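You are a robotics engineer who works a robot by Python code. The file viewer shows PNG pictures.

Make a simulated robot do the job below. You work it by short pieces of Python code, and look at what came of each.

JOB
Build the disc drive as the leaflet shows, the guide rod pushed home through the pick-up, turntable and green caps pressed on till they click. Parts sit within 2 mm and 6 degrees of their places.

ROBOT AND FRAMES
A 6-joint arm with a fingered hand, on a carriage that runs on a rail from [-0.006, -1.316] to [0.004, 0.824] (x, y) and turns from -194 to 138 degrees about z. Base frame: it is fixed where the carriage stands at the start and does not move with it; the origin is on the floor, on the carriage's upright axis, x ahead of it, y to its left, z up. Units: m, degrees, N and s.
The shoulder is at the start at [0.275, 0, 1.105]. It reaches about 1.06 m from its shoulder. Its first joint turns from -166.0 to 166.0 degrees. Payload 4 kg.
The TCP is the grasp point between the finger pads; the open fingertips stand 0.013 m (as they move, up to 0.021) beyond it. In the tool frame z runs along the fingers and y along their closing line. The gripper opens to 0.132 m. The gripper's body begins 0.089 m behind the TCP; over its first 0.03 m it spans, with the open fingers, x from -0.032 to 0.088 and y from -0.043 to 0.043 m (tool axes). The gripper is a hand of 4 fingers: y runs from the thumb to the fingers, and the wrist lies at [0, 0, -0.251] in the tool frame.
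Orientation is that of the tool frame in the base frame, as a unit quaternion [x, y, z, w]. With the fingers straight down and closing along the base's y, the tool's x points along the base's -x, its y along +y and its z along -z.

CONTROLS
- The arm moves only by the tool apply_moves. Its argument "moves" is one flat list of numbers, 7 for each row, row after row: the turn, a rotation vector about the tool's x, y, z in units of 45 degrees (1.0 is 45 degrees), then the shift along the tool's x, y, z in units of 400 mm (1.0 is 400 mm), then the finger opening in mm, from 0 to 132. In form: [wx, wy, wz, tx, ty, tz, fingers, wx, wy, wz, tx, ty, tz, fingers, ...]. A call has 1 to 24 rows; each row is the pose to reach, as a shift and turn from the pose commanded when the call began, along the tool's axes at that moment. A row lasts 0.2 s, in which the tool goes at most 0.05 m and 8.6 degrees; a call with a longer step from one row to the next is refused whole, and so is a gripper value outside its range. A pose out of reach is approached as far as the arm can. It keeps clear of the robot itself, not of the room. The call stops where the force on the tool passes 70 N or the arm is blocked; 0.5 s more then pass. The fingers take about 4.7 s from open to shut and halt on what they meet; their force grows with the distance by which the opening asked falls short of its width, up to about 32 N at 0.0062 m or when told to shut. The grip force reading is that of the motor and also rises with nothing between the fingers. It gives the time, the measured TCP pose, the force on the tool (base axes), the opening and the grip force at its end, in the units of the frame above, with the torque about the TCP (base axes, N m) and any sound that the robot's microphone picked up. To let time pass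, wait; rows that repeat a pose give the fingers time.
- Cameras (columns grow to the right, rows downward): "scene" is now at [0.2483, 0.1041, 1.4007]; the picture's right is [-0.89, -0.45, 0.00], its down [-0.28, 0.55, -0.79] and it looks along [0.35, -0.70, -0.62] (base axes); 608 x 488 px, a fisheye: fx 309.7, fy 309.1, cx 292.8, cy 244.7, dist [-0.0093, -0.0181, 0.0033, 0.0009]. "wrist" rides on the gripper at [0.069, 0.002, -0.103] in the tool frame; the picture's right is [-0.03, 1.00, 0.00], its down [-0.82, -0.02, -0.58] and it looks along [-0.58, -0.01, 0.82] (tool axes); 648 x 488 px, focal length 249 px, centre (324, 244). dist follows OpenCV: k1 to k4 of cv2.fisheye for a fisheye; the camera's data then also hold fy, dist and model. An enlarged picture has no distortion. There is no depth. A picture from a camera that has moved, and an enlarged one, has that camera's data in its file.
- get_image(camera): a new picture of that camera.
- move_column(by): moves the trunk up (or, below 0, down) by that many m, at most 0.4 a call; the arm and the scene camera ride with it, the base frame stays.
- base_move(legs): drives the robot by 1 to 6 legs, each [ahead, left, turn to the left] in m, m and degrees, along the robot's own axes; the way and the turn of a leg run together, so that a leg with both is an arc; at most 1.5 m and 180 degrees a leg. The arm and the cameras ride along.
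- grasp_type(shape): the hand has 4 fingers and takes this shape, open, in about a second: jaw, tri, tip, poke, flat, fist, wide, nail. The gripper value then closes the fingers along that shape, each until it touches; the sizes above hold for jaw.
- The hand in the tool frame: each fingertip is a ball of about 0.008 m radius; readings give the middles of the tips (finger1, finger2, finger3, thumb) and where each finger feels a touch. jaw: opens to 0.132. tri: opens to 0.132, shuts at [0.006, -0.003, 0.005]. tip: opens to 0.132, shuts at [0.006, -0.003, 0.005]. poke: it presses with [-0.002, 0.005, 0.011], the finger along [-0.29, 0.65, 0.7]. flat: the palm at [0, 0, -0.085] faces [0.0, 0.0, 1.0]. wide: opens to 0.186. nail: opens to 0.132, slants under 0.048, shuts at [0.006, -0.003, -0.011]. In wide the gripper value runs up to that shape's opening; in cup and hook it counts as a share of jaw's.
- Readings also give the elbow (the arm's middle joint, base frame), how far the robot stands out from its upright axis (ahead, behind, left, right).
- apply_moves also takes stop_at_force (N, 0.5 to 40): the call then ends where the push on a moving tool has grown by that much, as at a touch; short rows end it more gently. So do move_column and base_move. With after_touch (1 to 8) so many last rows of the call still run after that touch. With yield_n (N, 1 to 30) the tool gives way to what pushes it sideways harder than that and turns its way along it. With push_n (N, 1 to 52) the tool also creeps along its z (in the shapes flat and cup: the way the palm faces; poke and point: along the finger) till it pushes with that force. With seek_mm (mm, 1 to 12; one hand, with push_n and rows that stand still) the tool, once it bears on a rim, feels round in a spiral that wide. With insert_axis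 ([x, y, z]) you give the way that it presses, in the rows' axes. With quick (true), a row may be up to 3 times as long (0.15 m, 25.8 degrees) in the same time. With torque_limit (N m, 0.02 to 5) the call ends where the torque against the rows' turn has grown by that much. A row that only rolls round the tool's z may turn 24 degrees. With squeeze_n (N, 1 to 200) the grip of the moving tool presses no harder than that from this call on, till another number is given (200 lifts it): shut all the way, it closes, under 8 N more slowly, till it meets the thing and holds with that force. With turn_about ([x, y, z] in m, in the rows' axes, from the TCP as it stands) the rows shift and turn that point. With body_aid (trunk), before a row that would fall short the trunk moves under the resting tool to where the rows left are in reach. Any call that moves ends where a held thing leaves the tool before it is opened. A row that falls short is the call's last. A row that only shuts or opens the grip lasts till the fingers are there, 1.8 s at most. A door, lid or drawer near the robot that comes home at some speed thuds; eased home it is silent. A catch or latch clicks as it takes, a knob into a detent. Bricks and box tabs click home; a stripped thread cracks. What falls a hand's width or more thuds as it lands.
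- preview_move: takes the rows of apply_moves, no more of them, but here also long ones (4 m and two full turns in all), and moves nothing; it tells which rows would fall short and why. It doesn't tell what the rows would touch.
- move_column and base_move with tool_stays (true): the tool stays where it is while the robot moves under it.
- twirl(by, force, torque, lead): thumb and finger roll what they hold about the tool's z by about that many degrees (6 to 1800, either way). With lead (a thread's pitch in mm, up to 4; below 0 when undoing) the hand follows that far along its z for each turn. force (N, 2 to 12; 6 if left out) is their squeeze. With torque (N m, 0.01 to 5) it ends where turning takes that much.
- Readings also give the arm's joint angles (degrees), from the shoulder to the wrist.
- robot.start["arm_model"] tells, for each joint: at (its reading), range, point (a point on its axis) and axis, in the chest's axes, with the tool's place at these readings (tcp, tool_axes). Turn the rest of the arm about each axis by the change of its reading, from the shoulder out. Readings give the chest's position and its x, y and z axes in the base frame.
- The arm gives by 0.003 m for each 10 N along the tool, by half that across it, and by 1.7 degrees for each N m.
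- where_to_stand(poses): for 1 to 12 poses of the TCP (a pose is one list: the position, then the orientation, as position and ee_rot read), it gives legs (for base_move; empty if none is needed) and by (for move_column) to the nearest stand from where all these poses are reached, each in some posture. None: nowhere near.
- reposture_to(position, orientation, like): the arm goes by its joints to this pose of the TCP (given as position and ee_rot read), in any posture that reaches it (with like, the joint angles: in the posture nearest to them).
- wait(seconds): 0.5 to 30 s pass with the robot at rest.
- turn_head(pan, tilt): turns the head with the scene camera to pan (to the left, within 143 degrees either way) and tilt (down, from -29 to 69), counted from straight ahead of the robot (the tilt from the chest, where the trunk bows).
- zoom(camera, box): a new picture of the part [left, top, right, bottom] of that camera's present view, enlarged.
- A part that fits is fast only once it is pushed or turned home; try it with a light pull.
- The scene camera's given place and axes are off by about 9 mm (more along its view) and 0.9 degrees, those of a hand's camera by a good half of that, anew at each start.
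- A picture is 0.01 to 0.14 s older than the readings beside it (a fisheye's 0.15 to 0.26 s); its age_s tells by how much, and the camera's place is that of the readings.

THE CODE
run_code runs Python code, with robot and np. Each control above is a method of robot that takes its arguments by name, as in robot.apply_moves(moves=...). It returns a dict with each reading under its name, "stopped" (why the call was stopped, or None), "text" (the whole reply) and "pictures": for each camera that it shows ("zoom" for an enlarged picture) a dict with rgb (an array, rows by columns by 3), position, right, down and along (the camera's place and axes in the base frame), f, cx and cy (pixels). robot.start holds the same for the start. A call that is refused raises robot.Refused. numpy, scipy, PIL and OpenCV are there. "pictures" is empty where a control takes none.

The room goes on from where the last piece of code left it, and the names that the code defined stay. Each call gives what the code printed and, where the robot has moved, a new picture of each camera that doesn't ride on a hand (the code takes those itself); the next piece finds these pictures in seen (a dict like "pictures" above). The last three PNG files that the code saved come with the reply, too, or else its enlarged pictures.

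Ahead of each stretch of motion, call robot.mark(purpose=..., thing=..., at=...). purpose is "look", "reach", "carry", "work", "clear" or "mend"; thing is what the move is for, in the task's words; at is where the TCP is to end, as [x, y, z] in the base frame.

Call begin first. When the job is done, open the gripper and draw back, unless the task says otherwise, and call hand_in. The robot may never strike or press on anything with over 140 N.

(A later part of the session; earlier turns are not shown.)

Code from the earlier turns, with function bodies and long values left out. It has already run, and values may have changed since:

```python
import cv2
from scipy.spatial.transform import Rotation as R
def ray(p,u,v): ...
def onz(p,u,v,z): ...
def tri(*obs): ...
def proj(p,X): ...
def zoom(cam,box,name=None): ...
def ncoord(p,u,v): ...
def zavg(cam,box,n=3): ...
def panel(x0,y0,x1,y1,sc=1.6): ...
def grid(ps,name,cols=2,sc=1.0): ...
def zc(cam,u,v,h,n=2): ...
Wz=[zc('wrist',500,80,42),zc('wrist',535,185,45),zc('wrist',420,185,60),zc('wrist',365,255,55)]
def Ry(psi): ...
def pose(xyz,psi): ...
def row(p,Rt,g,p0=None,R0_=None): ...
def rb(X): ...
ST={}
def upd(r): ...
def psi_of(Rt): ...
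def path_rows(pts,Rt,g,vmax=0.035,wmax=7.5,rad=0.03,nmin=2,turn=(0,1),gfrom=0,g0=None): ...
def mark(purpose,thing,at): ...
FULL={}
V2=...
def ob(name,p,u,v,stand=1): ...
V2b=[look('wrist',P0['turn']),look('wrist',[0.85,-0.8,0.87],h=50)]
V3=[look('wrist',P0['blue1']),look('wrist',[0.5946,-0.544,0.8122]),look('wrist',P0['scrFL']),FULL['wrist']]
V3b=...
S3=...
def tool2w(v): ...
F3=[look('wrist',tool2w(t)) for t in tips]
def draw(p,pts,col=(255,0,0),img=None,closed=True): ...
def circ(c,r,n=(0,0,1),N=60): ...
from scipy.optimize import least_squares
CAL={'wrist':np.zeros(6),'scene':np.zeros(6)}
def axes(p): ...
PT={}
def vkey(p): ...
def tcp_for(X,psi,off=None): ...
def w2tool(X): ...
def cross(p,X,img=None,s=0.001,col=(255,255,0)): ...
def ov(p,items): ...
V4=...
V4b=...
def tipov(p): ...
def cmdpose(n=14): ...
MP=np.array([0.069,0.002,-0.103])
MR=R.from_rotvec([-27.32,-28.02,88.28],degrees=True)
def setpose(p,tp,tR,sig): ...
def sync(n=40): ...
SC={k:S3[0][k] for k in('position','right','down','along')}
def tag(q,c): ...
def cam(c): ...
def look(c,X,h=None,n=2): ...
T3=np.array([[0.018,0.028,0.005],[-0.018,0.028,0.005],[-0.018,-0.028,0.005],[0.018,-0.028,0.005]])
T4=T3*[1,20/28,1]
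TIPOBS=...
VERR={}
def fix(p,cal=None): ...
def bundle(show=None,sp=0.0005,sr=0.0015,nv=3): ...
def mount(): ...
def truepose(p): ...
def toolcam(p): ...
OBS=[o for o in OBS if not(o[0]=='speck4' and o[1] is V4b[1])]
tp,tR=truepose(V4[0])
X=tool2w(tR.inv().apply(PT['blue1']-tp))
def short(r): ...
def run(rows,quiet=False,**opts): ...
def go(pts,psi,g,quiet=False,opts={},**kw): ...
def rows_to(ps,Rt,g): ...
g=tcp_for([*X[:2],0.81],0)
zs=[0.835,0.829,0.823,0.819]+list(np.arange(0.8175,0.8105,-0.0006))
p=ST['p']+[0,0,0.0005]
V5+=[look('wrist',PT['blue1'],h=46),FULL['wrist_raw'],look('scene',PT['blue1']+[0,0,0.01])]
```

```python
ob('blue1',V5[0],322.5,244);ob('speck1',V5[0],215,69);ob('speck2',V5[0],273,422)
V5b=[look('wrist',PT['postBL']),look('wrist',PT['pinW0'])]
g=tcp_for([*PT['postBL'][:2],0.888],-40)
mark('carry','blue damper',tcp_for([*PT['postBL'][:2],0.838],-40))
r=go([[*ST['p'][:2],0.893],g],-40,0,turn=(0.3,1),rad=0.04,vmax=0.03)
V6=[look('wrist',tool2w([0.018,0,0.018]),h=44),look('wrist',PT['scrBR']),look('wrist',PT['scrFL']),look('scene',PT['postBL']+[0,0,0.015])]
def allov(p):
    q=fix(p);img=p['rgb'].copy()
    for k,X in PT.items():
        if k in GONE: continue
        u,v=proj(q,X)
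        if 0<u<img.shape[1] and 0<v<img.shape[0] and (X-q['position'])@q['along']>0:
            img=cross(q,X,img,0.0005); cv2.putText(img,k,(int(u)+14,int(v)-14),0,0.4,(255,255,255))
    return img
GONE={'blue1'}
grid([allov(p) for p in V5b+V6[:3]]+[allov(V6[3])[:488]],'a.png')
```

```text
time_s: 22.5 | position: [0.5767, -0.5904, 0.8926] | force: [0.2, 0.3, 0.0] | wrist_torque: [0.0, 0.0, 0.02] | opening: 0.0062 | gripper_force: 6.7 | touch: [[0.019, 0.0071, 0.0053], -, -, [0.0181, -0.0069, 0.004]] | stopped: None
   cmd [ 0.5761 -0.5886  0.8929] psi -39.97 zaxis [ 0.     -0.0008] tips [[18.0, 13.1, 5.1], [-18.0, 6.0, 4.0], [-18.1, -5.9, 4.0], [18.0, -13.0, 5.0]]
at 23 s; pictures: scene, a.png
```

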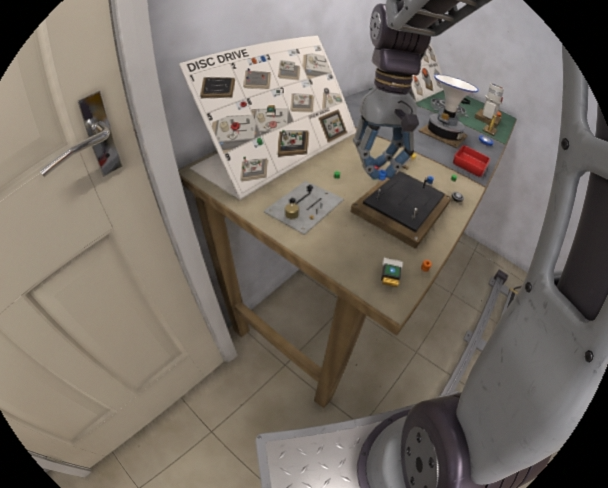

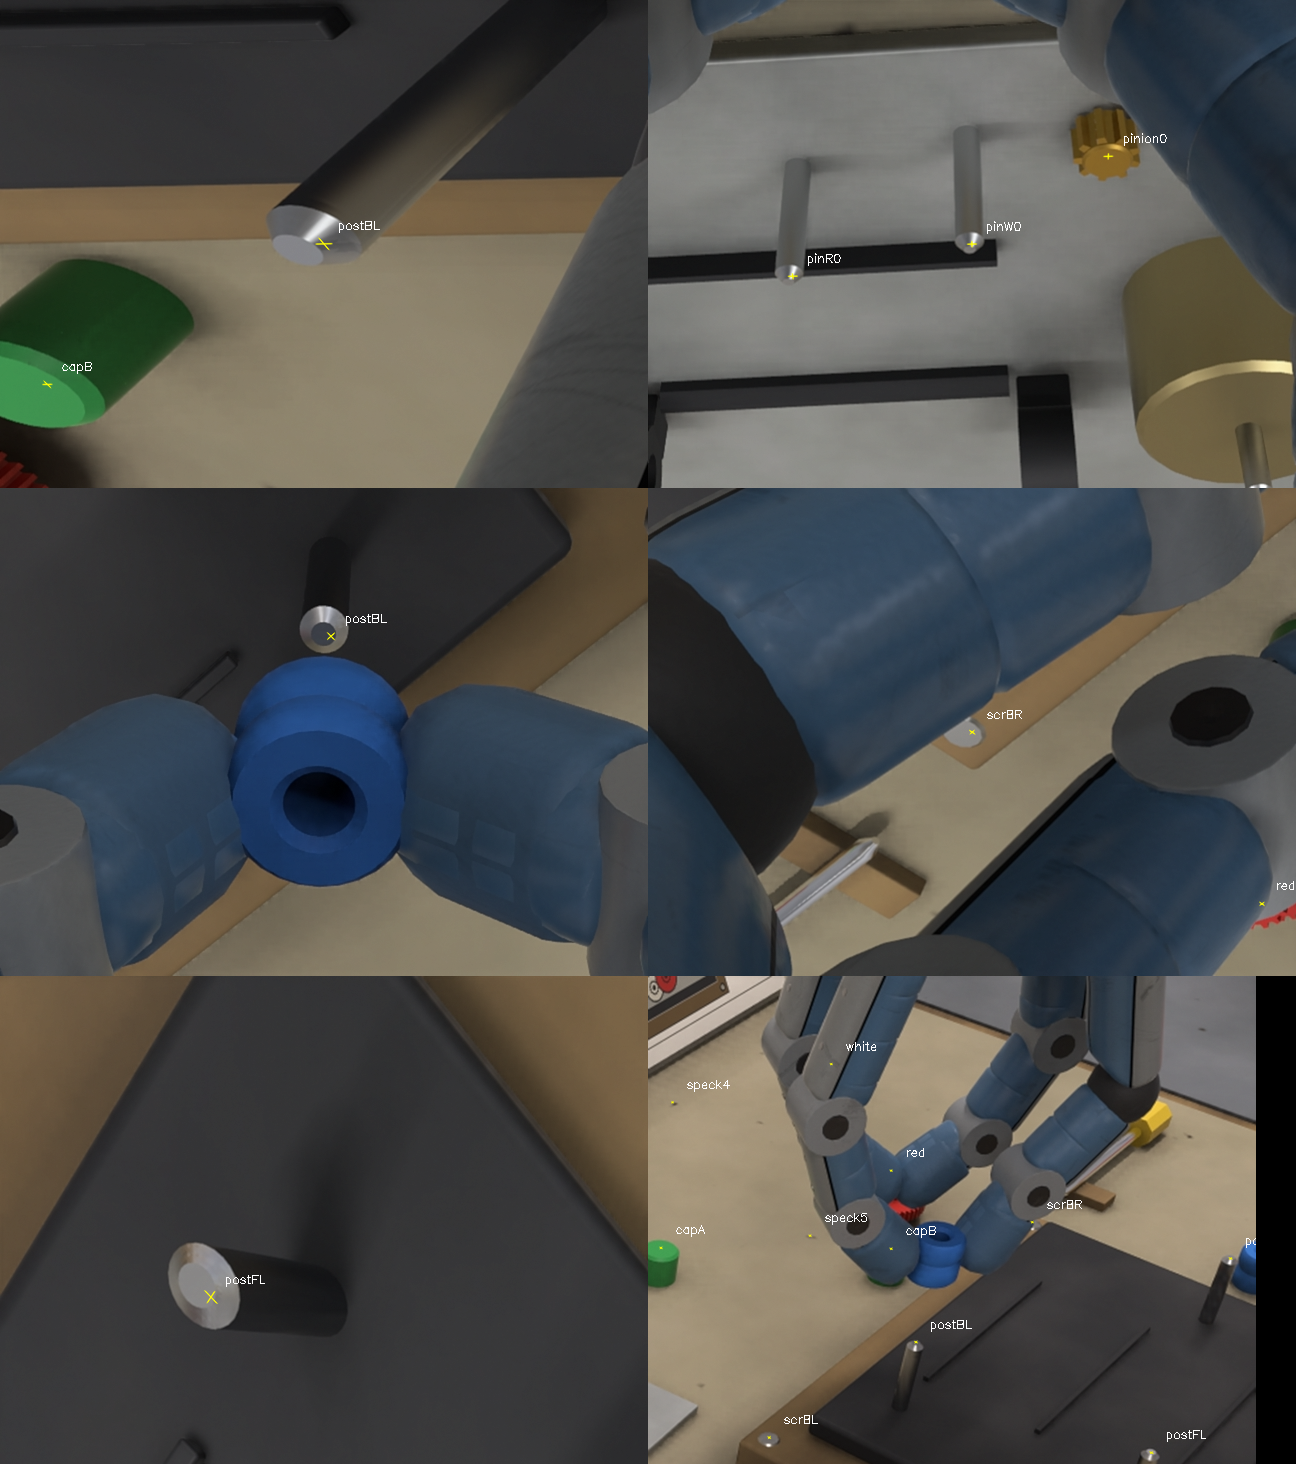

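```python
ob('postBL',V5b[0],297,249.5);ob('pinW0',V5b[1],321.5,249);ob('pinR0',V5b[1],141,280.5);ob('pinion0',V5b[1],461,160);ob('speck1',V5[1],215,67.5);ob('speck2',V5[1],273,421)
ob('postBL',V6[0],323,145.5);ob('scrBR',V6[1],314,245);ob('postFL',V6[2],198,308)
ob('postBL',V6[3],267.5,368);ob('capA',V6[3],12,273);ob('scrBL',V6[3],121,462.5);ob('speck4',V6[3],26,127)
import inspect
PRI=[('speck1',2,0.8035,0.0007)]
def bundle(show=None,sp=0.0004,sr=0.0015,nv=3):
    from collections import defaultdict
    cnt=defaultdict(set)
    for o in OBS: cnt[o[0]].add(vkey(o[1]))
    O=[o for o in OBS if len(cnt[o[0]])>1]
    names=sorted({o[0] for o in O}); views=list(dict.fromkeys(vkey(o[1]) for o in O))
    vp={vkey(o[1]):o[1] for o in O}; sg=np.array([vp[v].get('sig',2.5) for v in views])[:,None]
    X0=np.array([PT[n] if n in PT else tri(*[(fix(o[1]),o[2],o[3]) for o in O if o[0]==n])[0] for n in names])
    Ms=np.array([axes(o[1]) for o in O]);Ps=np.array([o[1]['position'] for o in O]);fs=np.array([o[1]['f'] for o in O])
    uv=np.array([[o[2]-o[1]['cx'],o[3]-o[1]['cy']] for o in O]);ci=np.array([o[1]['cam']=='scene' for o in O]).astype(int)
    ni=np.array([names.index(o[0]) for o in O]);vi=np.array([views.index(vkey(o[1])) for o in O]);s0_=np.array([o[4]==0 for o in O])
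    Tt=MR.inv().apply(np.array([t[3] for t in TIPOBS])-MP);Tuv=np.array([[u-p['cx'],v-p['cy']] for p,u,v,t in TIPOBS]);Tf=np.array([t[0]['f'] for t in TIPOBS])[:,None]
    def res(x,det=False):
        c=x[:12].reshape(2,6);st=x[12:15];X=x[15:15+3*len(names)].reshape(-1,3);V=x[15+3*len(names):].reshape(-1,6)
        Xo=X[ni].copy(); d=Xo[s0_]-[0,-0.2,0]; Xo[s0_]+=np.c_[st[0]-st[2]*d[:,1],st[1]+st[2]*d[:,0],0*d[:,0]]
        e=c[ci]+V[vi]
        d=np.einsum('nji,nj->ni',Ms,Xo-Ps)-e[:,3:]; d=R.from_rotvec(e[:,:3]).inv().apply(d)
        rr=(fs[:,None]*d[:,:2]/d[:,2:]-uv)
        d=R.from_rotvec(c[0,:3]).inv().apply(Tt-c[0,3:]); rt=Tf*d[:,:2]/d[:,2:]-Tuv
        if det: return rr,rt,c,st,X,V
        return np.r_[rr.ravel()/1.0,rt.ravel()/4,(c/([0.012]*3+[0.007]*3)).ravel(),st/[0.003,0.003,0.004],(V/sg/([sr]*3+[sp]*3)).ravel(),[(X[names.index(n),j]-v)/s for n,j,v,s in PRI]]
    x0=np.r_[CAL['wrist'],CAL['scene'],np.zeros(3),X0.ravel(),np.concatenate([VERR.get(v,np.zeros(6)) for v in views])]
    so=least_squares(res,x0,x_scale=1e-3,loss='soft_l1',f_scale=2.5)
    rr,rt,c,st,X,V=res(so.x,True)
    CAL['wrist'],CAL['scene']=c[0].copy(),c[1].copy()
    for n,x in zip(names,X): PT[n]=x.copy()
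    for k,v in zip(views,V): VERR[k]=v.copy()
    print('rms %.2f'%np.sqrt((rr**2).mean()),'wrist',c[0],'tips rms %.1f'%np.sqrt((rt**2).mean()),'mount',mount()[0])
    for o,e in zip(O,rr):
        if np.abs(e).max()>3: print('  outlier',o[0],vkey(o[1])[0],o[1].get('t'),e)
    for n in (names if show=='all' else show or []): print(n,PT[n])
    for k in views[-nv:]:
        p=vp[k]
        if k[0]=='wrist': tp,tR=truepose(p); print('view',p.get('t'),'tcp true-cmd mm',((tp-p['tcp'])*1000).round(2),'deg',(tR*p['R'].inv()).as_rotvec(degrees=True).round(2))
def intool(p,X): tp,tR=truepose(p); return tR.inv().apply(np.array(X)-tp)
for PRI in ([],[('speck1',2,0.8035,0.0007)]):
    bundle(['speck1','blue1','postBL','postFL','postR'],nv=4)
    zt_=intool(V5[1],PT['blue1'])[2]
    print('held',onz(toolcam(V6[0]),319,321.5,zt_),'post',intool(V6[0],PT['postBL']))
    print('held tri',intool(V6[0],tri((fix(V6[0]),319,321.5),(fix(V6[3]),294.5,258.5))[0]))
```

```text
rms 0.62 wrist [-0.003  -0.0031  0.0063  0.0049 -0.0048  0.0026] tips rms 2.7 mount [ 0.0713  0.0069 -0.0981]
  outlier pinR0 wrist None [0.0305 3.1509]
speck1 [ 0.5397 -0.5028  0.802 ]
blue1 [ 0.55   -0.4934  0.8158]
postBL [ 0.5614 -0.5769  0.8524]
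postFL [ 0.4835 -0.5764  0.852 ]
postR [ 0.5095 -0.6869  0.8522]
view 15.7 tcp true-cmd mm [-0.71 -0.35  0.78] deg [-0.07  0.01 -0.07]
view 18.1 tcp true-cmd mm [-0.02 -0.05  0.  ] deg [-0.01 -0.01 -0.01]
view 20.1 tcp true-cmd mm [ 0.42 -0.06 -0.54] deg [ 0.03 -0.03  0.02]
view 22.5 tcp true-cmd mm [ 0.19  0.24 -0.01] deg [0.04 0.   0.07]
held [0.0191 0.0002 0.0011] post [ 0.0188 -0.0008  0.0405]
held tri [ 0.0188 -0.      0.002 ]
rms 0.62 wrist [-0.0028 -0.0036  0.0058  0.005  -0.0048  0.0023] tips rms 2.9 mount [ 0.0714  0.007  -0.0984]
  outlier pinR0 wrist None [-0.006   3.1518]
speck1 [ 0.5394 -0.5028  0.8029]
blue1 [ 0.5497 -0.4934  0.8165]
postBL [ 0.5612 -0.5767  0.8529]
postFL [ 0.4834 -0.5762  0.8527]
postR [ 0.5094 -0.6865  0.8529]
view 15.7 tcp true-cmd mm [-0.72 -0.32  0.89] deg [-0.06  0.01 -0.07]
view 18.1 tcp true-cmd mm [ 0.01 -0.05  0.06] deg [-0.01 -0.02 -0.01]
view 20.1 tcp true-cmd mm [ 0.41 -0.05 -0.41] deg [ 0.03 -0.04  0.02]
view 22.5 tcp true-cmd mm [0.13 0.25 0.05] deg [0.04 0.01 0.07]
held [0.0194 0.0003 0.0005] post [ 0.019  -0.0007  0.0401]
held tri [ 0.0191 -0.      0.0015]
at 23 s; pictures: none, as the robot has not moved
```

```python
def zat(p,u,v,xy):
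    o,d=ray(p,u,v);t=((np.array(xy[:2])-o[:2])@d[:2])/(d[:2]@d[:2]);return o[2]+t*d[2]
print('plate z',zat(fix(V6[3]),253,429,PT['postBL']),zat(fix(V6[3]),559,343,PT['postR']))
g=tool2w([-0.0003,-0.001,0]);z0_=ST['p'][2]
dz=[0.004,0.009,0.014,0.019,0.023,0.025,0.0265,0.028,0.030,0.033,0.037,0.041,0.045,0.047,0.048,0.049]
r=run(rows_to([[g[0],g[1],z0_-d] for d in dz],-40,0),stop_at_force=4)
V7=[look('wrist',tool2w([0.018,0,0.005]),h=44),look('scene',PT['postBL'])]
grid([allov(V7[0]),allov(V7[1])[60:548]],'a.png')
```

```text
plate z 0.8289576417252051 0.8293420899107133
time_s: 26.2 | position: [0.5761, -0.5895, 0.8432] | force: [0.5, 0.0, 0.4] | wrist_torque: [-0.02, 0.03, -0.02] | opening: 0.0062 | gripper_force: 7.3 | touch: [[0.0192, 0.0068, 0.0049], -, -, [0.018, -0.0077, 0.0047]] | stopped: None
   cmd [ 0.5757 -0.5896  0.844 ] psi -39.97 zaxis [-0.0004  0.    ] tips [[18.1, 13.0, 5.1], [-18.1, 6.0, 4.1], [-18.0, -6.0, 4.0], [18.0, -13.0, 5.0]]
at 26 s; pictures: scene, a.png
```

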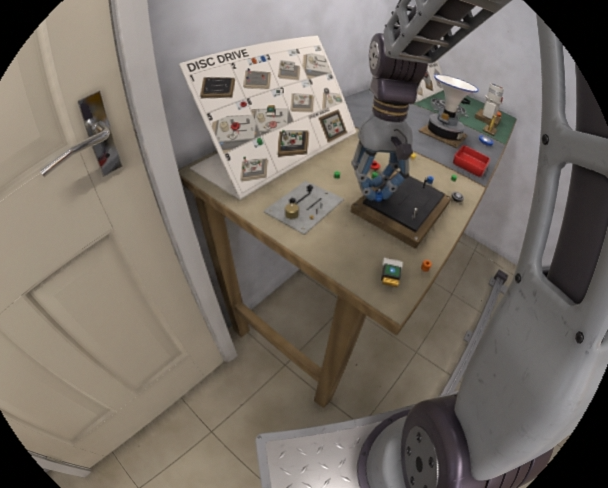

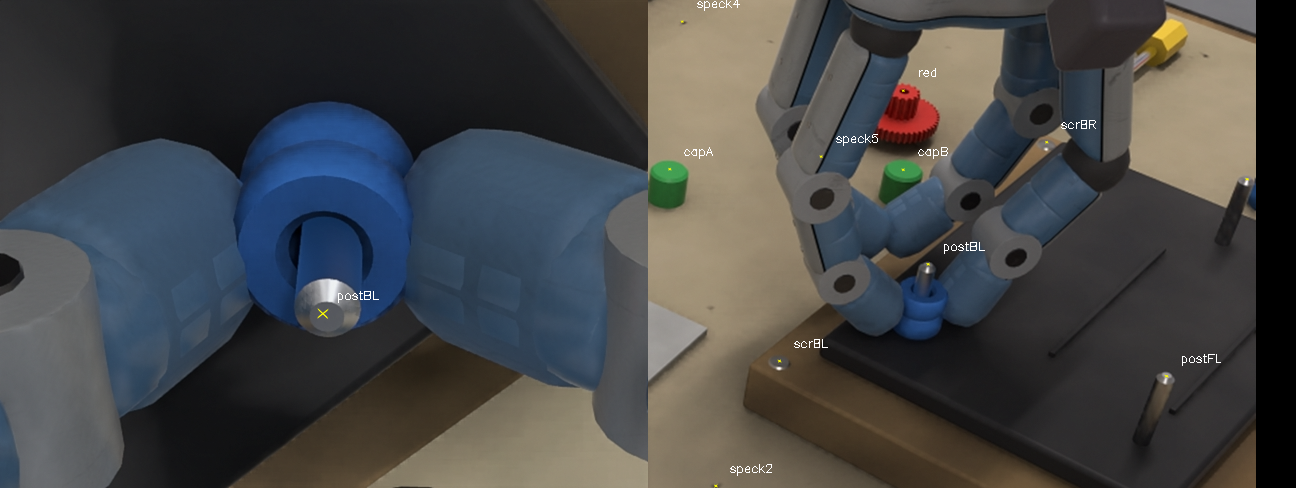

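```python
ob('postBL',V7[0],328,316)
PINR=np.array([-0.018,0,0.005])
def release(thing,g,up,n=3):
    p=ST['p'].copy(); mark('clear',thing,p+[0,0,up])
    f=0.5-0.5*np.cos(np.pi*np.arange(1,n+1)/n)
    return run(rows_to([p]+[p+[0,0,up*k] for k in f],ST['R'],g))
release('blue damper',24,0.035)
PRI=[('speck1',2,0.8033,0.0006)]
bundle(['orange'],nv=1)
ZG=0.8174
g=tcp_for([*PT['orange'][:2],ZG-0.005],-40,PINR)
mark('reach','orange damper',g)
r=go([[g[0],g[1],0.885],g+[0,0,0.02]],-40,24,rad=0.04)
V8=[look('wrist',PT['orange'],h=46),look('wrist',PT['postFL']),look('wrist',PT['lens']),look('scene',PT['postBL'])]
grid([allov(p) for p in V8[:3]]+[allov(V8[3])[60:548]],'a.png')
```

```text
time_s: 28.5 | position: [0.5765, -0.5897, 0.8807] | force: [-0.7, 0.2, 0.5] | wrist_torque: [0.02, -0.02, 0.02] | opening: 0.0229 | gripper_force: 0.0 | stopped: None
   cmd [ 0.5758 -0.5896  0.879 ] psi -40.05 zaxis [-0.      0.0002] tips [[18.1, 20.0, 6.1], [-17.9, 19.9, 5.1], [-17.9, -19.9, 5.2], [18.0, -20.0, 6.2]]
rms 0.62 wrist [-0.0028 -0.003   0.0051  0.0049 -0.0048  0.0023] tips rms 2.9 mount [ 0.0714  0.0069 -0.0983]
  outlier pinR0 wrist None [-0.0082  3.1502]
orange [ 0.4171 -0.5084  0.8167]
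view 26.2 tcp true-cmd mm [-0.23 -0.12 -0.05] deg [-0.01  0.02 -0.01]
time_s: 31.0 | position: [0.4043, -0.4972, 0.8365] | force: [-0.4, -0.8, -0.7] | wrist_torque: [-0.01, -0.04, -0.01] | opening: 0.0229 | gripper_force: 0.0 | stopped: None
   cmd [ 0.4034 -0.4968  0.8373] psi -40.05 zaxis [ 0.0003 -0.0003] tips [[18.1, 20.0, 6.1], [-17.8, 20.0, 5.1], [-18.0, -20.0, 5.2], [18.0, -20.1, 6.1]]
at 31 s; pictures: scene, a.png
```

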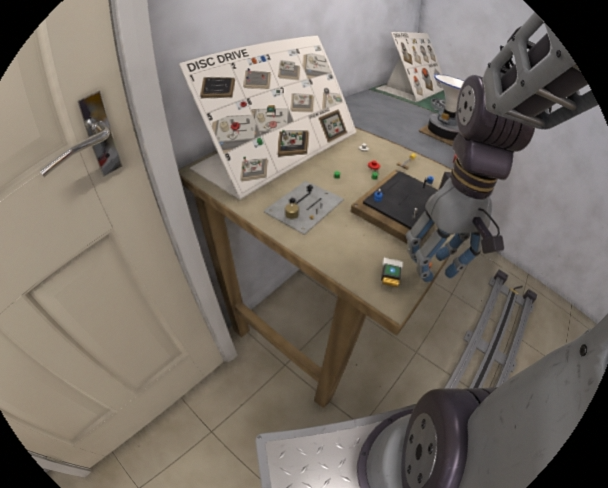

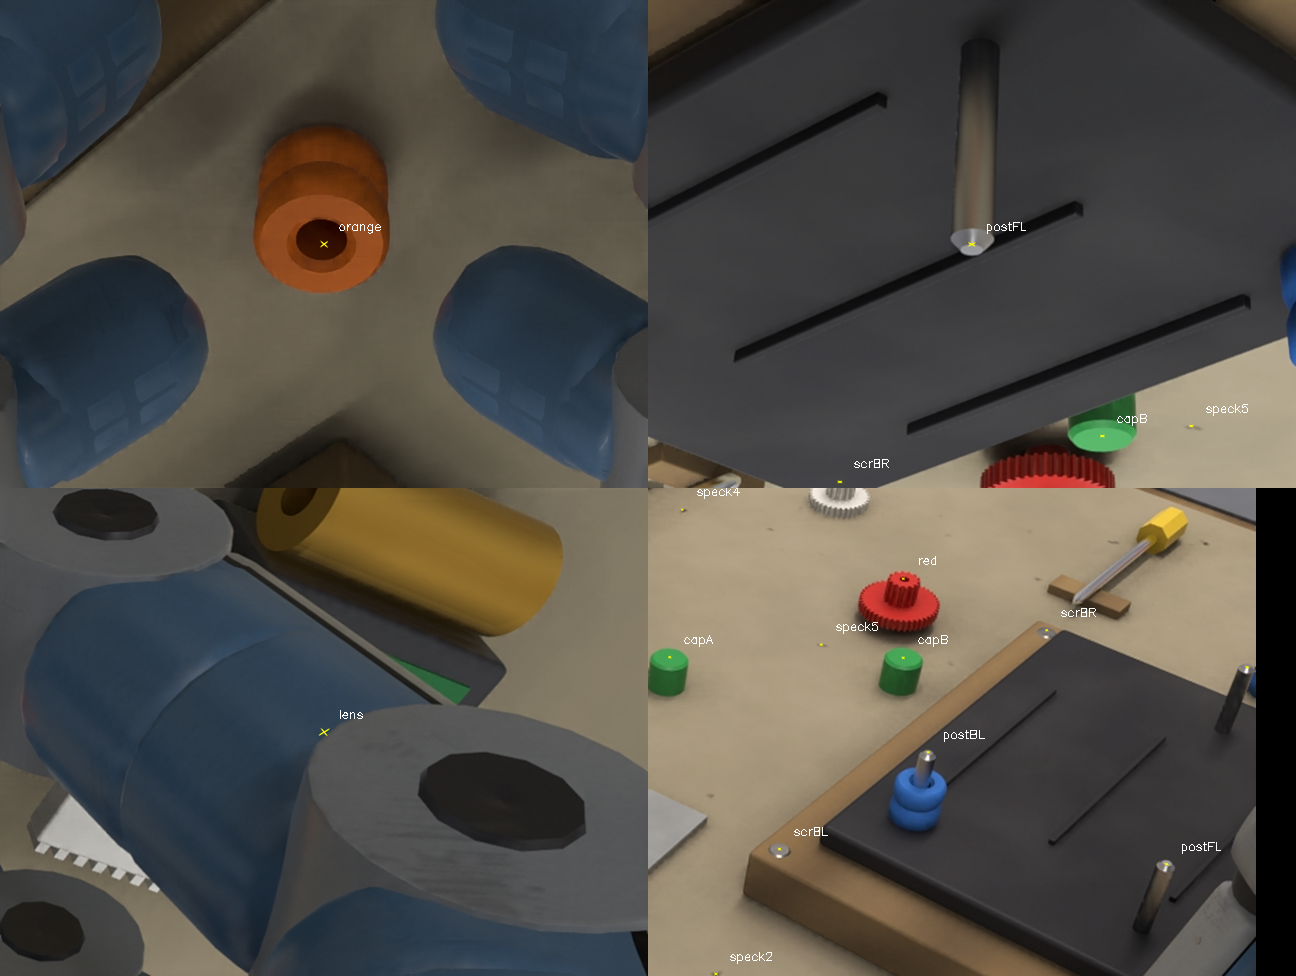

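```python
ob('orange',V8[0],321,245);ob('postFL',V8[1],323,250);ob('capB',V8[1],454,439);ob('speck5',V8[1],545,427)
bundle(['orange','postFL','postR'],nv=1)
X=tool2w(intool(V8[0],PT['orange']));print(intool(V8[0],PT['orange']))
ZG=0.818
g=tcp_for([*X[:2],ZG-0.005],-40,PINR)
def down_and_grip(g,psi,op,sq,n=4,hold=2):
    p=ST['p'].copy();f=np.sin(np.pi/2*np.arange(1,n+1)/n)**1.3
    ps=[np.r_[g[:2],p[2]+(g[2]-p[2])*k] for k in f]
    return run(rows_to(ps+[g]+[g]*hold,psi,[op]*(n+1)+[0]*hold),squeeze_n=sq)
r=down_and_grip(g,-40,24,7)
V9=[look('wrist',PT['orange'],h=44)]
zt_=intool(V9[0],PT['orange'])[2]; print('top in tool',intool(V9[0],PT['orange']))
GONE.add('orange')
if 0.011<ST['tips'][1][1]<0.016:
    g=tcp_for([*PT['postR'][:2],0.882],-40,PINR)
    mark('carry','orange damper',[*g[:2],0.8445])
    r=go([[*ST['p'][:2],0.893],g],-40,0,rad=0.035,vmax=0.04)
    V9+=[look('wrist',tool2w([-0.018,0,0.018]),h=44),look('scene',PT['postR']+[0,0,0.015])]
grid([allov(p)[:488] for p in V9],'a.png')
```

```text
rms 0.62 wrist [-0.0016 -0.0028  0.0049  0.0049 -0.0046  0.0023] tips rms 2.9 mount [ 0.0713  0.0069 -0.0984]
  outlier pinR0 wrist None [-0.0608  3.1802]
orange [ 0.417  -0.5085  0.8168]
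postFL [ 0.4835 -0.5762  0.8529]
postR [ 0.5097 -0.6866  0.853 ]
view 31.0 tcp true-cmd mm [ 0.15  0.01 -0.21] deg [ 0.02 -0.01 -0.05]
[-0.0178 -0.0003  0.0203]
time_s: 33.4 | position: [0.4029, -0.4967, 0.8169] | force: [-0.2, 0.1, 0.0] | mean force: [0.19, -0.1, -0.17] | wrist_torque: [-0.01, 0.03, -0.01] | opening: 0.0042 | gripper_force: 2.9 | touch: [-, [-0.0164, 0.008, 0.0046], [-0.0185, -0.0064, 0.0051], -] | stopped: None
   cmd [ 0.403  -0.4969  0.818 ] psi -39.92 zaxis [-0.      0.0014] tips [[18.0, 6.9, 4.1], [-18.0, 13.1, 5.0], [-17.9, -13.0, 5.1], [18.1, -6.1, 4.1]]
top in tool [-0.0182  0.0001  0.0011]
time_s: 35.8 | position: [0.4967, -0.6759, 0.8887] | force: [0.0, -0.3, -0.2] | wrist_torque: [0.01, -0.03, 0.0] | opening: 0.0041 | gripper_force: 2.9 | touch: [-, [-0.017, 0.0079, 0.0046], [-0.0184, -0.0068, 0.0052], -] | stopped: None
   cmd [ 0.4959 -0.675   0.8872] psi -40.06 zaxis [-0.0007 -0.0015] tips [[18.0, 7.0, 3.9], [-17.9, 13.0, 5.0], [-17.9, -13.0, 5.0], [18.0, -6.0, 4.0]]
at 36 s; pictures: scene, a.png
```

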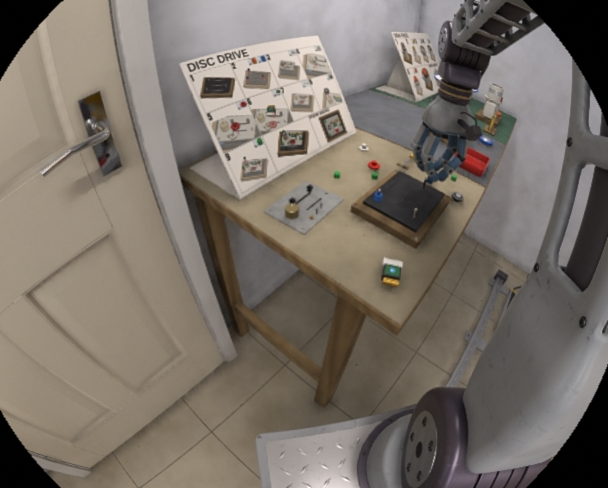

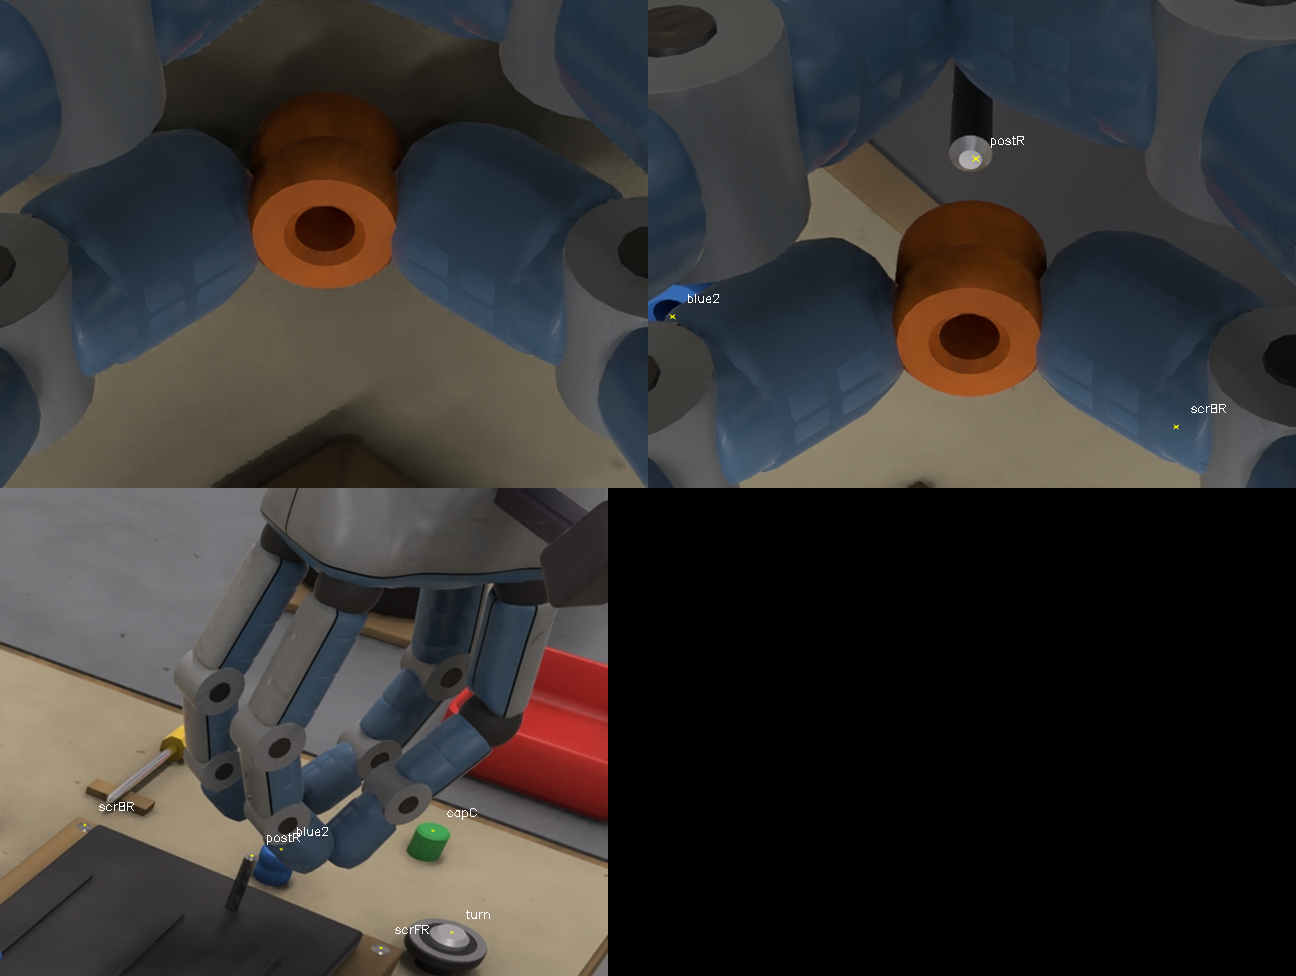

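```python
from scipy.ndimage import map_coordinates,gaussian_filter,gaussian_filter1d
def projN(q,X):
    d=np.atleast_2d(X)-q['position'];z=d@q['along'];return np.c_[q['cx']+q['f']*(d@q['right'])/z,q['cy']+q['f']*(d@q['down'])/z]
def arc(c,r,a0=0,a1=360,N=72):
    t=np.radians(np.linspace(a0,a1,N));return np.array(c)+r*np.c_[np.cos(t),np.sin(t),0*t]
def edges(q,X,w=6):
    uv=projN(q,X);T=np.gradient(uv,axis=0);T/=np.linalg.norm(T,axis=1)[:,None];Nn=np.c_[T[:,1],-T[:,0]]
    s=np.arange(-w-3,w+3.01,0.25);Pp=uv[:,None]+s[None,:,None]*Nn[:,None]
    im=q['rgb'].astype(float)
    pr=np.stack([np.mean([map_coordinates(im[...,c],[Pp[...,1]-0.5+k*T[:,1:2],Pp[...,0]-0.5+k*T[:,0:1]],order=1,mode='nearest') for k in(-1.5,0,1.5)],0) for c in range(3)],-1)
    gr=np.linalg.norm(gaussian_filter1d(pr,3.5,axis=1,order=1),axis=2);gr[:,np.abs(s)>w]=0
    i=gr.argmax(1);return Pp[np.arange(len(uv)),i],gr.max(1)*4
def onzN(q,E,z):
    D=q['along']+np.outer((E[:,0]-q['cx'])/q['f'],q['right'])+np.outer((E[:,1]-q['cy'])/q['f'],q['down'])
    return q['position']+D*((z-q['position'][2])/D[:,2])[:,None]
def fitcirc(q,c,r,arcs=((0,360),),w=6,fixr=False):
    c=np.array(c,float)
    for ww in (w,max(w/2,2.5),2.5):
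        E=np.vstack([edges(q,arc(c,r,a,b,max(6,int((b-a)/5))),ww)[0] for a,b in arcs]);Y=onzN(q,E,c[2])
        so=least_squares(lambda x:np.linalg.norm(Y[:,:2]-x[:2],axis=1)-(r if fixr else x[2]),[c[0],c[1],r],loss='cauchy',f_scale=6e-5,x_scale=1e-3,gtol=None)
        c[:2]=so.x[:2]; r=r if fixr else so.x[2]
    return c,r,float(np.median(np.abs(so.fun))),E
def dots(img,E,col=(0,255,0)):
    for u,v in E:
        if 0<=v<img.shape[0] and 0<=u<img.shape[1]: img[int(v),int(u)]=col
    return img
ob('postR',V9[1],322.5,159.5)
bundle(['postR'],nv=1)
ims=[]
for p,uv,z in [(V8[0],(321,245),0.0203),(V9[1],(321.5,343),0.0011)]:
    q=toolcam(p);img=p['rgb'].copy()
    for r0 in (0.0039,0.0068):
        c,r_,e,E=fitcirc(q,onz(q,*uv,z),r0,w=5);print(c,r_,e);dots(img,E)
    ims.append(img)
grid(ims,'a.png');print(intool(V9[1],PT['postR']))
```

```text
rms 0.62 wrist [-0.0015 -0.0026  0.0053  0.0049 -0.0046  0.0022] tips rms 2.9 mount [ 0.0713  0.0069 -0.0985]
  outlier pinR0 wrist None [-0.0493  3.1407]
postR [ 0.5096 -0.6869  0.8528]
view 35.8 tcp true-cmd mm [ 0.18  0.25 -0.04] deg [ 0.02 -0.01  0.02]
[-0.018  -0.0003  0.0203] 0.00378226482908361 6.61950787044941e-05
[-0.0178 -0.0003  0.0203] 0.006943275475239657 2.9687073775202556e-05
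[-0.0171  0.0002  0.0011] 0.003902386110988585 2.6674360783829863e-05
[-0.0171  0.0002  0.0011] 0.006926765300733085 1.2785291052263854e-05
[-0.0182 -0.0005  0.0343]
at 36 s; pictures: a.png
```

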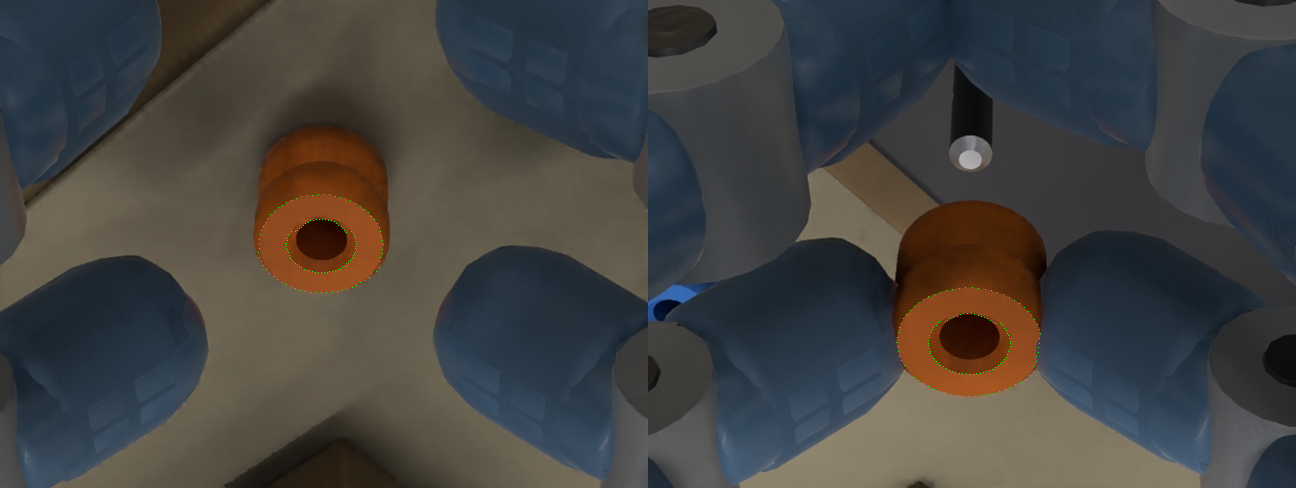

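```python
def insert(dxy,gap,zend,f=4,slow=0.0015,fast=0.005,grip=0,**o):
    g=tool2w([dxy[0],dxy[1],0]);z0=ST['p'][2];z=z0;zs=[]
    while z>zend+1e-5:
        d=z0-z
        st=min(fast,max(slow,gap-0.001-d)) if d<gap+0.003 else min(fast*0.8,max(0.001,(z-zend)/2))
        z=max(z-st,zend);zs.append(z)
    assert len(zs)<=24,len(zs)
    return run(rows_to([[g[0],g[1],z] for z in zs],Ry(round(psi_of(ST['R']))) if 'Rt' not in o else o.pop('Rt'),grip),stop_at_force=f,**o)
r=insert([-0.0009,-0.0006],0.0193,0.8447)
V10=[look('wrist',tool2w([-0.018,0,0.005]),h=44)]
if r['stopped'] is None:
    release('orange damper',24,0.03)
    g=tcp_for([*PT['blue2'][:2],ZG-0.005],-55)
    mark('reach','second blue damper',g)
    r=go([[g[0],g[1],0.878],g+[0,0,0.02]],-55,24,rad=0.03)
    V10+=[look('wrist',PT['blue2'],h=46),look('wrist',[0.6,-0.82,0.81],h=70),look('scene',PT['postR'])]
grid([allov(p)[:488] for p in V10],'a.png')
```

```text
time_s: 38.9 | position: [0.4973, -0.6763, 0.8459] | force: [0.9, 0.9, 0.8] | wrist_torque: [-0.02, -0.07, 0.0] | opening: 0.0042 | gripper_force: 3.0 | touch: [-, [-0.0164, 0.0084, 0.0058], [-0.0184, -0.0066, 0.005], -] | stopped: None
   cmd [ 0.4962 -0.6761  0.8447] psi -39.92 zaxis [-0.0005 -0.0007] tips [[18.1, 7.1, 4.0], [-18.0, 13.1, 4.9], [-17.9, -13.0, 5.0], [18.0, -5.9, 4.1]]
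time_s: 40.9 | position: [0.4958, -0.6753, 0.8738] | force: [-0.1, 0.1, -0.3] | wrist_torque: [-0.01, -0.01, 0.0] | opening: 0.0246 | gripper_force: 0.0 | stopped: None
   cmd [ 0.4962 -0.676   0.8747] psi -39.97 zaxis [0.     0.0001] tips [[18.0, 20.0, 5.1], [-18.1, 20.0, 5.1], [-18.0, -20.0, 5.1], [17.9, -20.0, 5.1]]
time_s: 42.5 | position: [0.527, -0.7762, 0.838] | force: [0.4, -0.7, -0.8] | wrist_torque: [0.03, 0.01, -0.01] | opening: 0.0246 | gripper_force: 0.1 | stopped: None
   cmd [ 0.5273 -0.7753  0.8379] psi -55.00 zaxis [ 0.001  -0.0001] tips [[18.0, 20.0, 4.9], [-17.9, 20.1, 4.9], [-18.1, -20.0, 4.9], [18.0, -20.0, 4.9]]
at 42 s; pictures: scene, a.png
```

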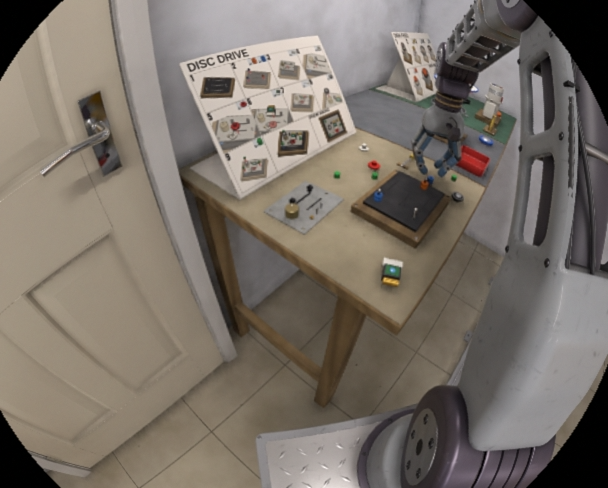

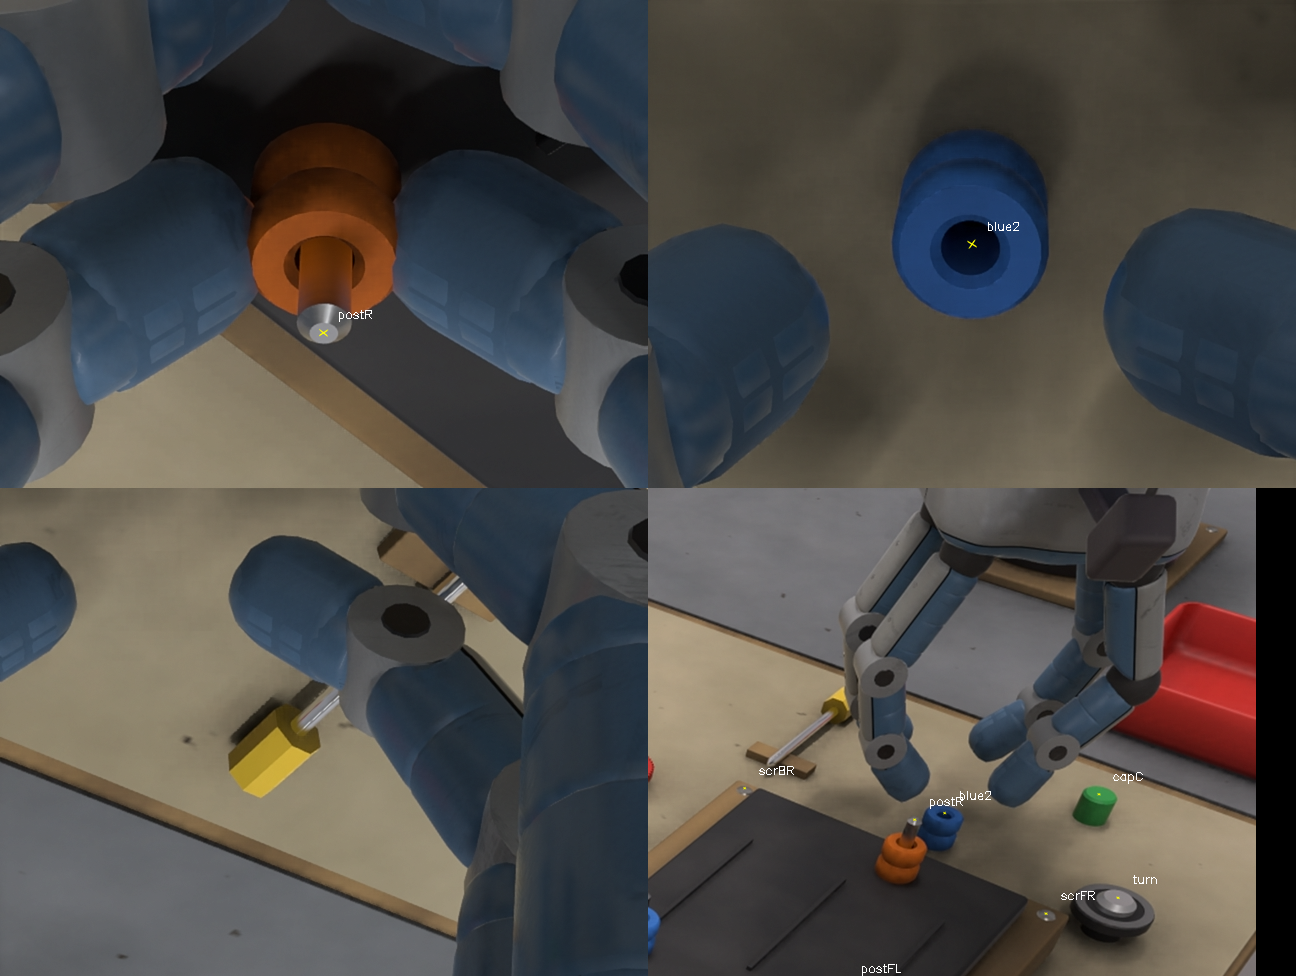

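```python
ob('postR',V10[0],323.5,333);ob('blue2',V10[1],322,252)
ROD1=look('wrist',onz(fix(V10[2]),280,255,0.809))
CAPC1=look('wrist',PT['capC'])
q=toolcam(V10[1]);z=intool(V10[1],PT['blue2'])[2]
c,r_,e,E=fitcirc(q,onz(q,322,252,z),0.0039,w=4);print(c,r_,e)
X=tool2w(c);g=tcp_for([*X[:2],ZG-0.005],-55)
r=down_and_grip(g,-55,24,7)
GONE.add('blue2')
if 0.011<ST['tips'][0][1]<0.016:
    g=tcp_for([*PT['postFL'][:2],0.889],-55)
    mark('carry','second blue damper',[*g[:2],0.8445])
    r=go([[*ST['p'][:2],0.896],g],-55,0,rad=0.03,vmax=0.04)
    V11=[look('wrist',tool2w([0.018,0,0.018]),h=44),look('scene',PT['postFL']+[0,0,0.015])]
    q=toolcam(V11[0]);c,r_,e,E=fitcirc(q,[0.0185,0,0.0011],0.0039,w=9);print(c,r_,e,intool(V11[0],PT['postFL']))
    grid([dots(allov(V11[0]),E),allov(V11[1])[:488],ROD1,allov(CAPC1)],'a.png')
```

```text
[ 0.0173 -0.0003  0.0207] 0.0039043963643572975 2.6193613281528735e-06
time_s: 45.2 | position: [0.5276, -0.776, 0.8174] | force: [-0.1, 0.0, -0.6] | mean force: [-0.28, 0.01, -0.01] | wrist_torque: [-0.03, -0.02, -0.01] | opening: 0.0071 | gripper_force: 7.0 | touch: [[0.0182, 0.007, 0.0049], -, -, [0.0176, -0.0079, 0.0049]] | stopped: None
   cmd [ 0.5275 -0.776   0.8181] psi -55.04 zaxis [-0.0008  0.0004] tips [[18.0, 12.0, 5.1], [-18.0, 5.9, 4.0], [-18.0, -6.0, 4.2], [17.9, -13.0, 5.0]]
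time_s: 47.7 | position: [0.494, -0.5904, 0.8929] | force: [0.2, -0.2, -0.6] | wrist_torque: [0.03, -0.02, 0.01] | opening: 0.0071 | gripper_force: 6.8 | touch: [[0.019, 0.0065, 0.0047], -, -, [0.0182, -0.0074, 0.0054]] | stopped: None
   cmd [ 0.4936 -0.591   0.8939] psi -54.93 zaxis [-0.0001 -0.0001] tips [[18.0, 12.0, 5.1], [-18.1, 6.0, 4.0], [-18.0, -6.0, 4.0], [18.0, -13.1, 5.0]]
[ 0.0185 -0.0002  0.0011] 0.0032302227498517354 6.544311931260308e-05 [0.0178 0.0002 0.0411]
at 48 s; pictures: scene, a.png
```

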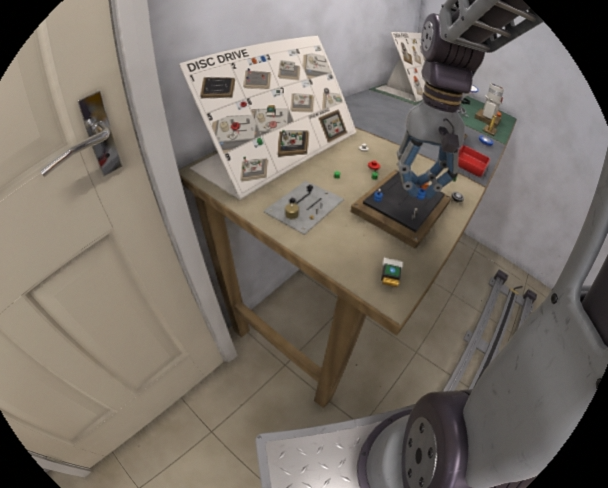

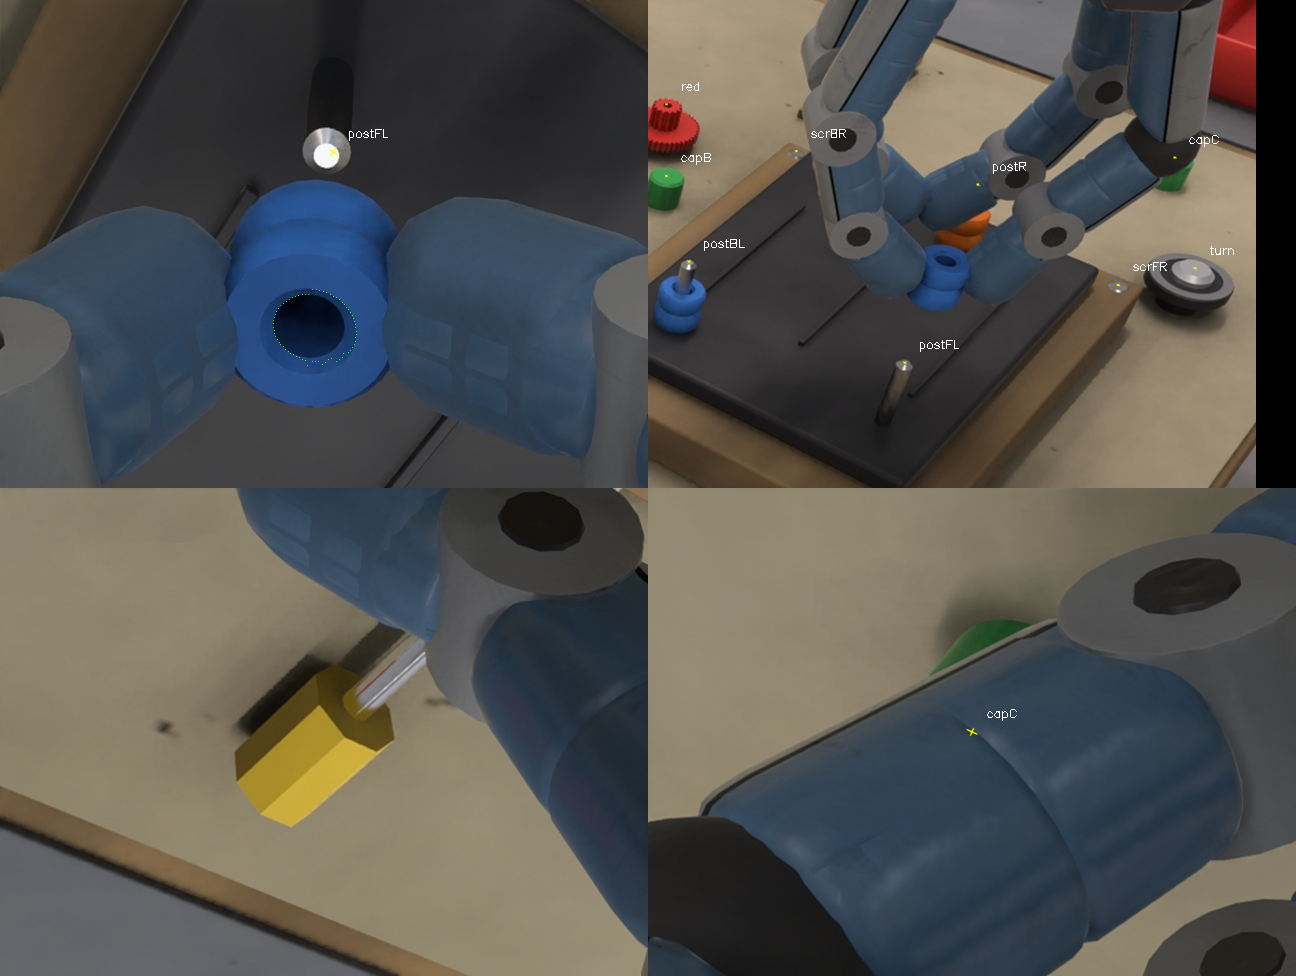

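```python
ob('postFL',V11[0],326.5,155.5)
q=toolcam(V11[0]);c,r_,e,E=fitcirc(q,onz(q,309,331,0.0013),0.0039,w=4);print(c,r_,e)
pt=onz(q,326.5,155.5,0.0411);print(pt)
r=insert(pt-c,0.026,0.8447)
V12=[look('wrist',tool2w([0.018,0,0.005]),h=44)]
if r['stopped'] is None:
    release('second blue damper',26,0.035)
V12+=[look('scene',[0.52,-0.62,0.84]),look('scene',[0.675,-0.48,0.81],h=36)]
grid([allov(p)[:548] for p in V12],'a.png')
bundle(['postFL','postBL','postR','holeFL','holeBL','holeR','spindle0','pinW0','pinR0','pinion0'],nv=3)
```

```text
[ 0.0179 -0.0007  0.0013] 0.003933319651305712 2.073748742267281e-05
[ 0.0175 -0.0006  0.0411]
time_s: 51.0 | position: [0.4946, -0.5908, 0.8454] | force: [-0.1, -0.2, 0.3] | wrist_torque: [-0.01, -0.01, -0.03] | opening: 0.007 | gripper_force: 6.6 | touch: [[0.0196, 0.0068, 0.005], -, -, [0.0179, -0.0079, 0.0045]] | stopped: None
   cmd [ 0.4939 -0.5912  0.8448] psi -55.06 zaxis [ 0.0003 -0.0003] tips [[17.9, 11.9, 5.0], [-18.0, 6.0, 4.0], [-18.1, -6.0, 4.1], [17.9, -13.0, 5.1]]
time_s: 53.2 | position: [0.4953, -0.5904, 0.8797] | force: [1.1, 0.2, 0.0] | wrist_torque: [0.02, 0.02, -0.01] | opening: 0.0247 | gripper_force: 0.0 | stopped: None
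   cmd [ 0.494  -0.5912  0.8796] psi -55.11 zaxis [ 0.0006 -0.0001] tips [[18.0, 20.9, 5.7], [-17.9, 21.0, 4.8], [-18.0, -20.9, 5.8], [17.9, -21.1, 4.8]]
rms 0.61 wrist [-0.0014 -0.0021  0.0051  0.0048 -0.0046  0.0021] tips rms 3.1 mount [ 0.0714  0.0069 -0.0987]
  outlier pinR0 wrist None [-0.0434  3.1158]
postFL [ 0.4834 -0.5764  0.8529]
postBL [ 0.5612 -0.5768  0.853 ]
postR [ 0.5096 -0.687   0.8529]
holeFL [ 0.6275 -0.4402  0.8054]
holeBL [ 0.7052 -0.4361  0.8052]
holeR [ 0.6602 -0.5493  0.8056]
spindle0 [ 0.6674 -0.4541  0.8296]
pinW0 [ 0.6345 -0.4861  0.8201]
pinR0 [ 0.6395 -0.5055  0.8201]
pinion0 [ 0.6337 -0.4706  0.8097]
view 38.9 tcp true-cmd mm [-0.04 -0.09  0.04] deg [-0.01  0.   -0.01]
view 42.5 tcp true-cmd mm [-0.08  0.24 -0.13] deg [0.02 0.01 0.  ]
view 47.7 tcp true-cmd mm [ 0.34  0.44 -0.1 ] deg [ 0.04 -0.03  0.02]
at 53 s; pictures: scene, a.png
```

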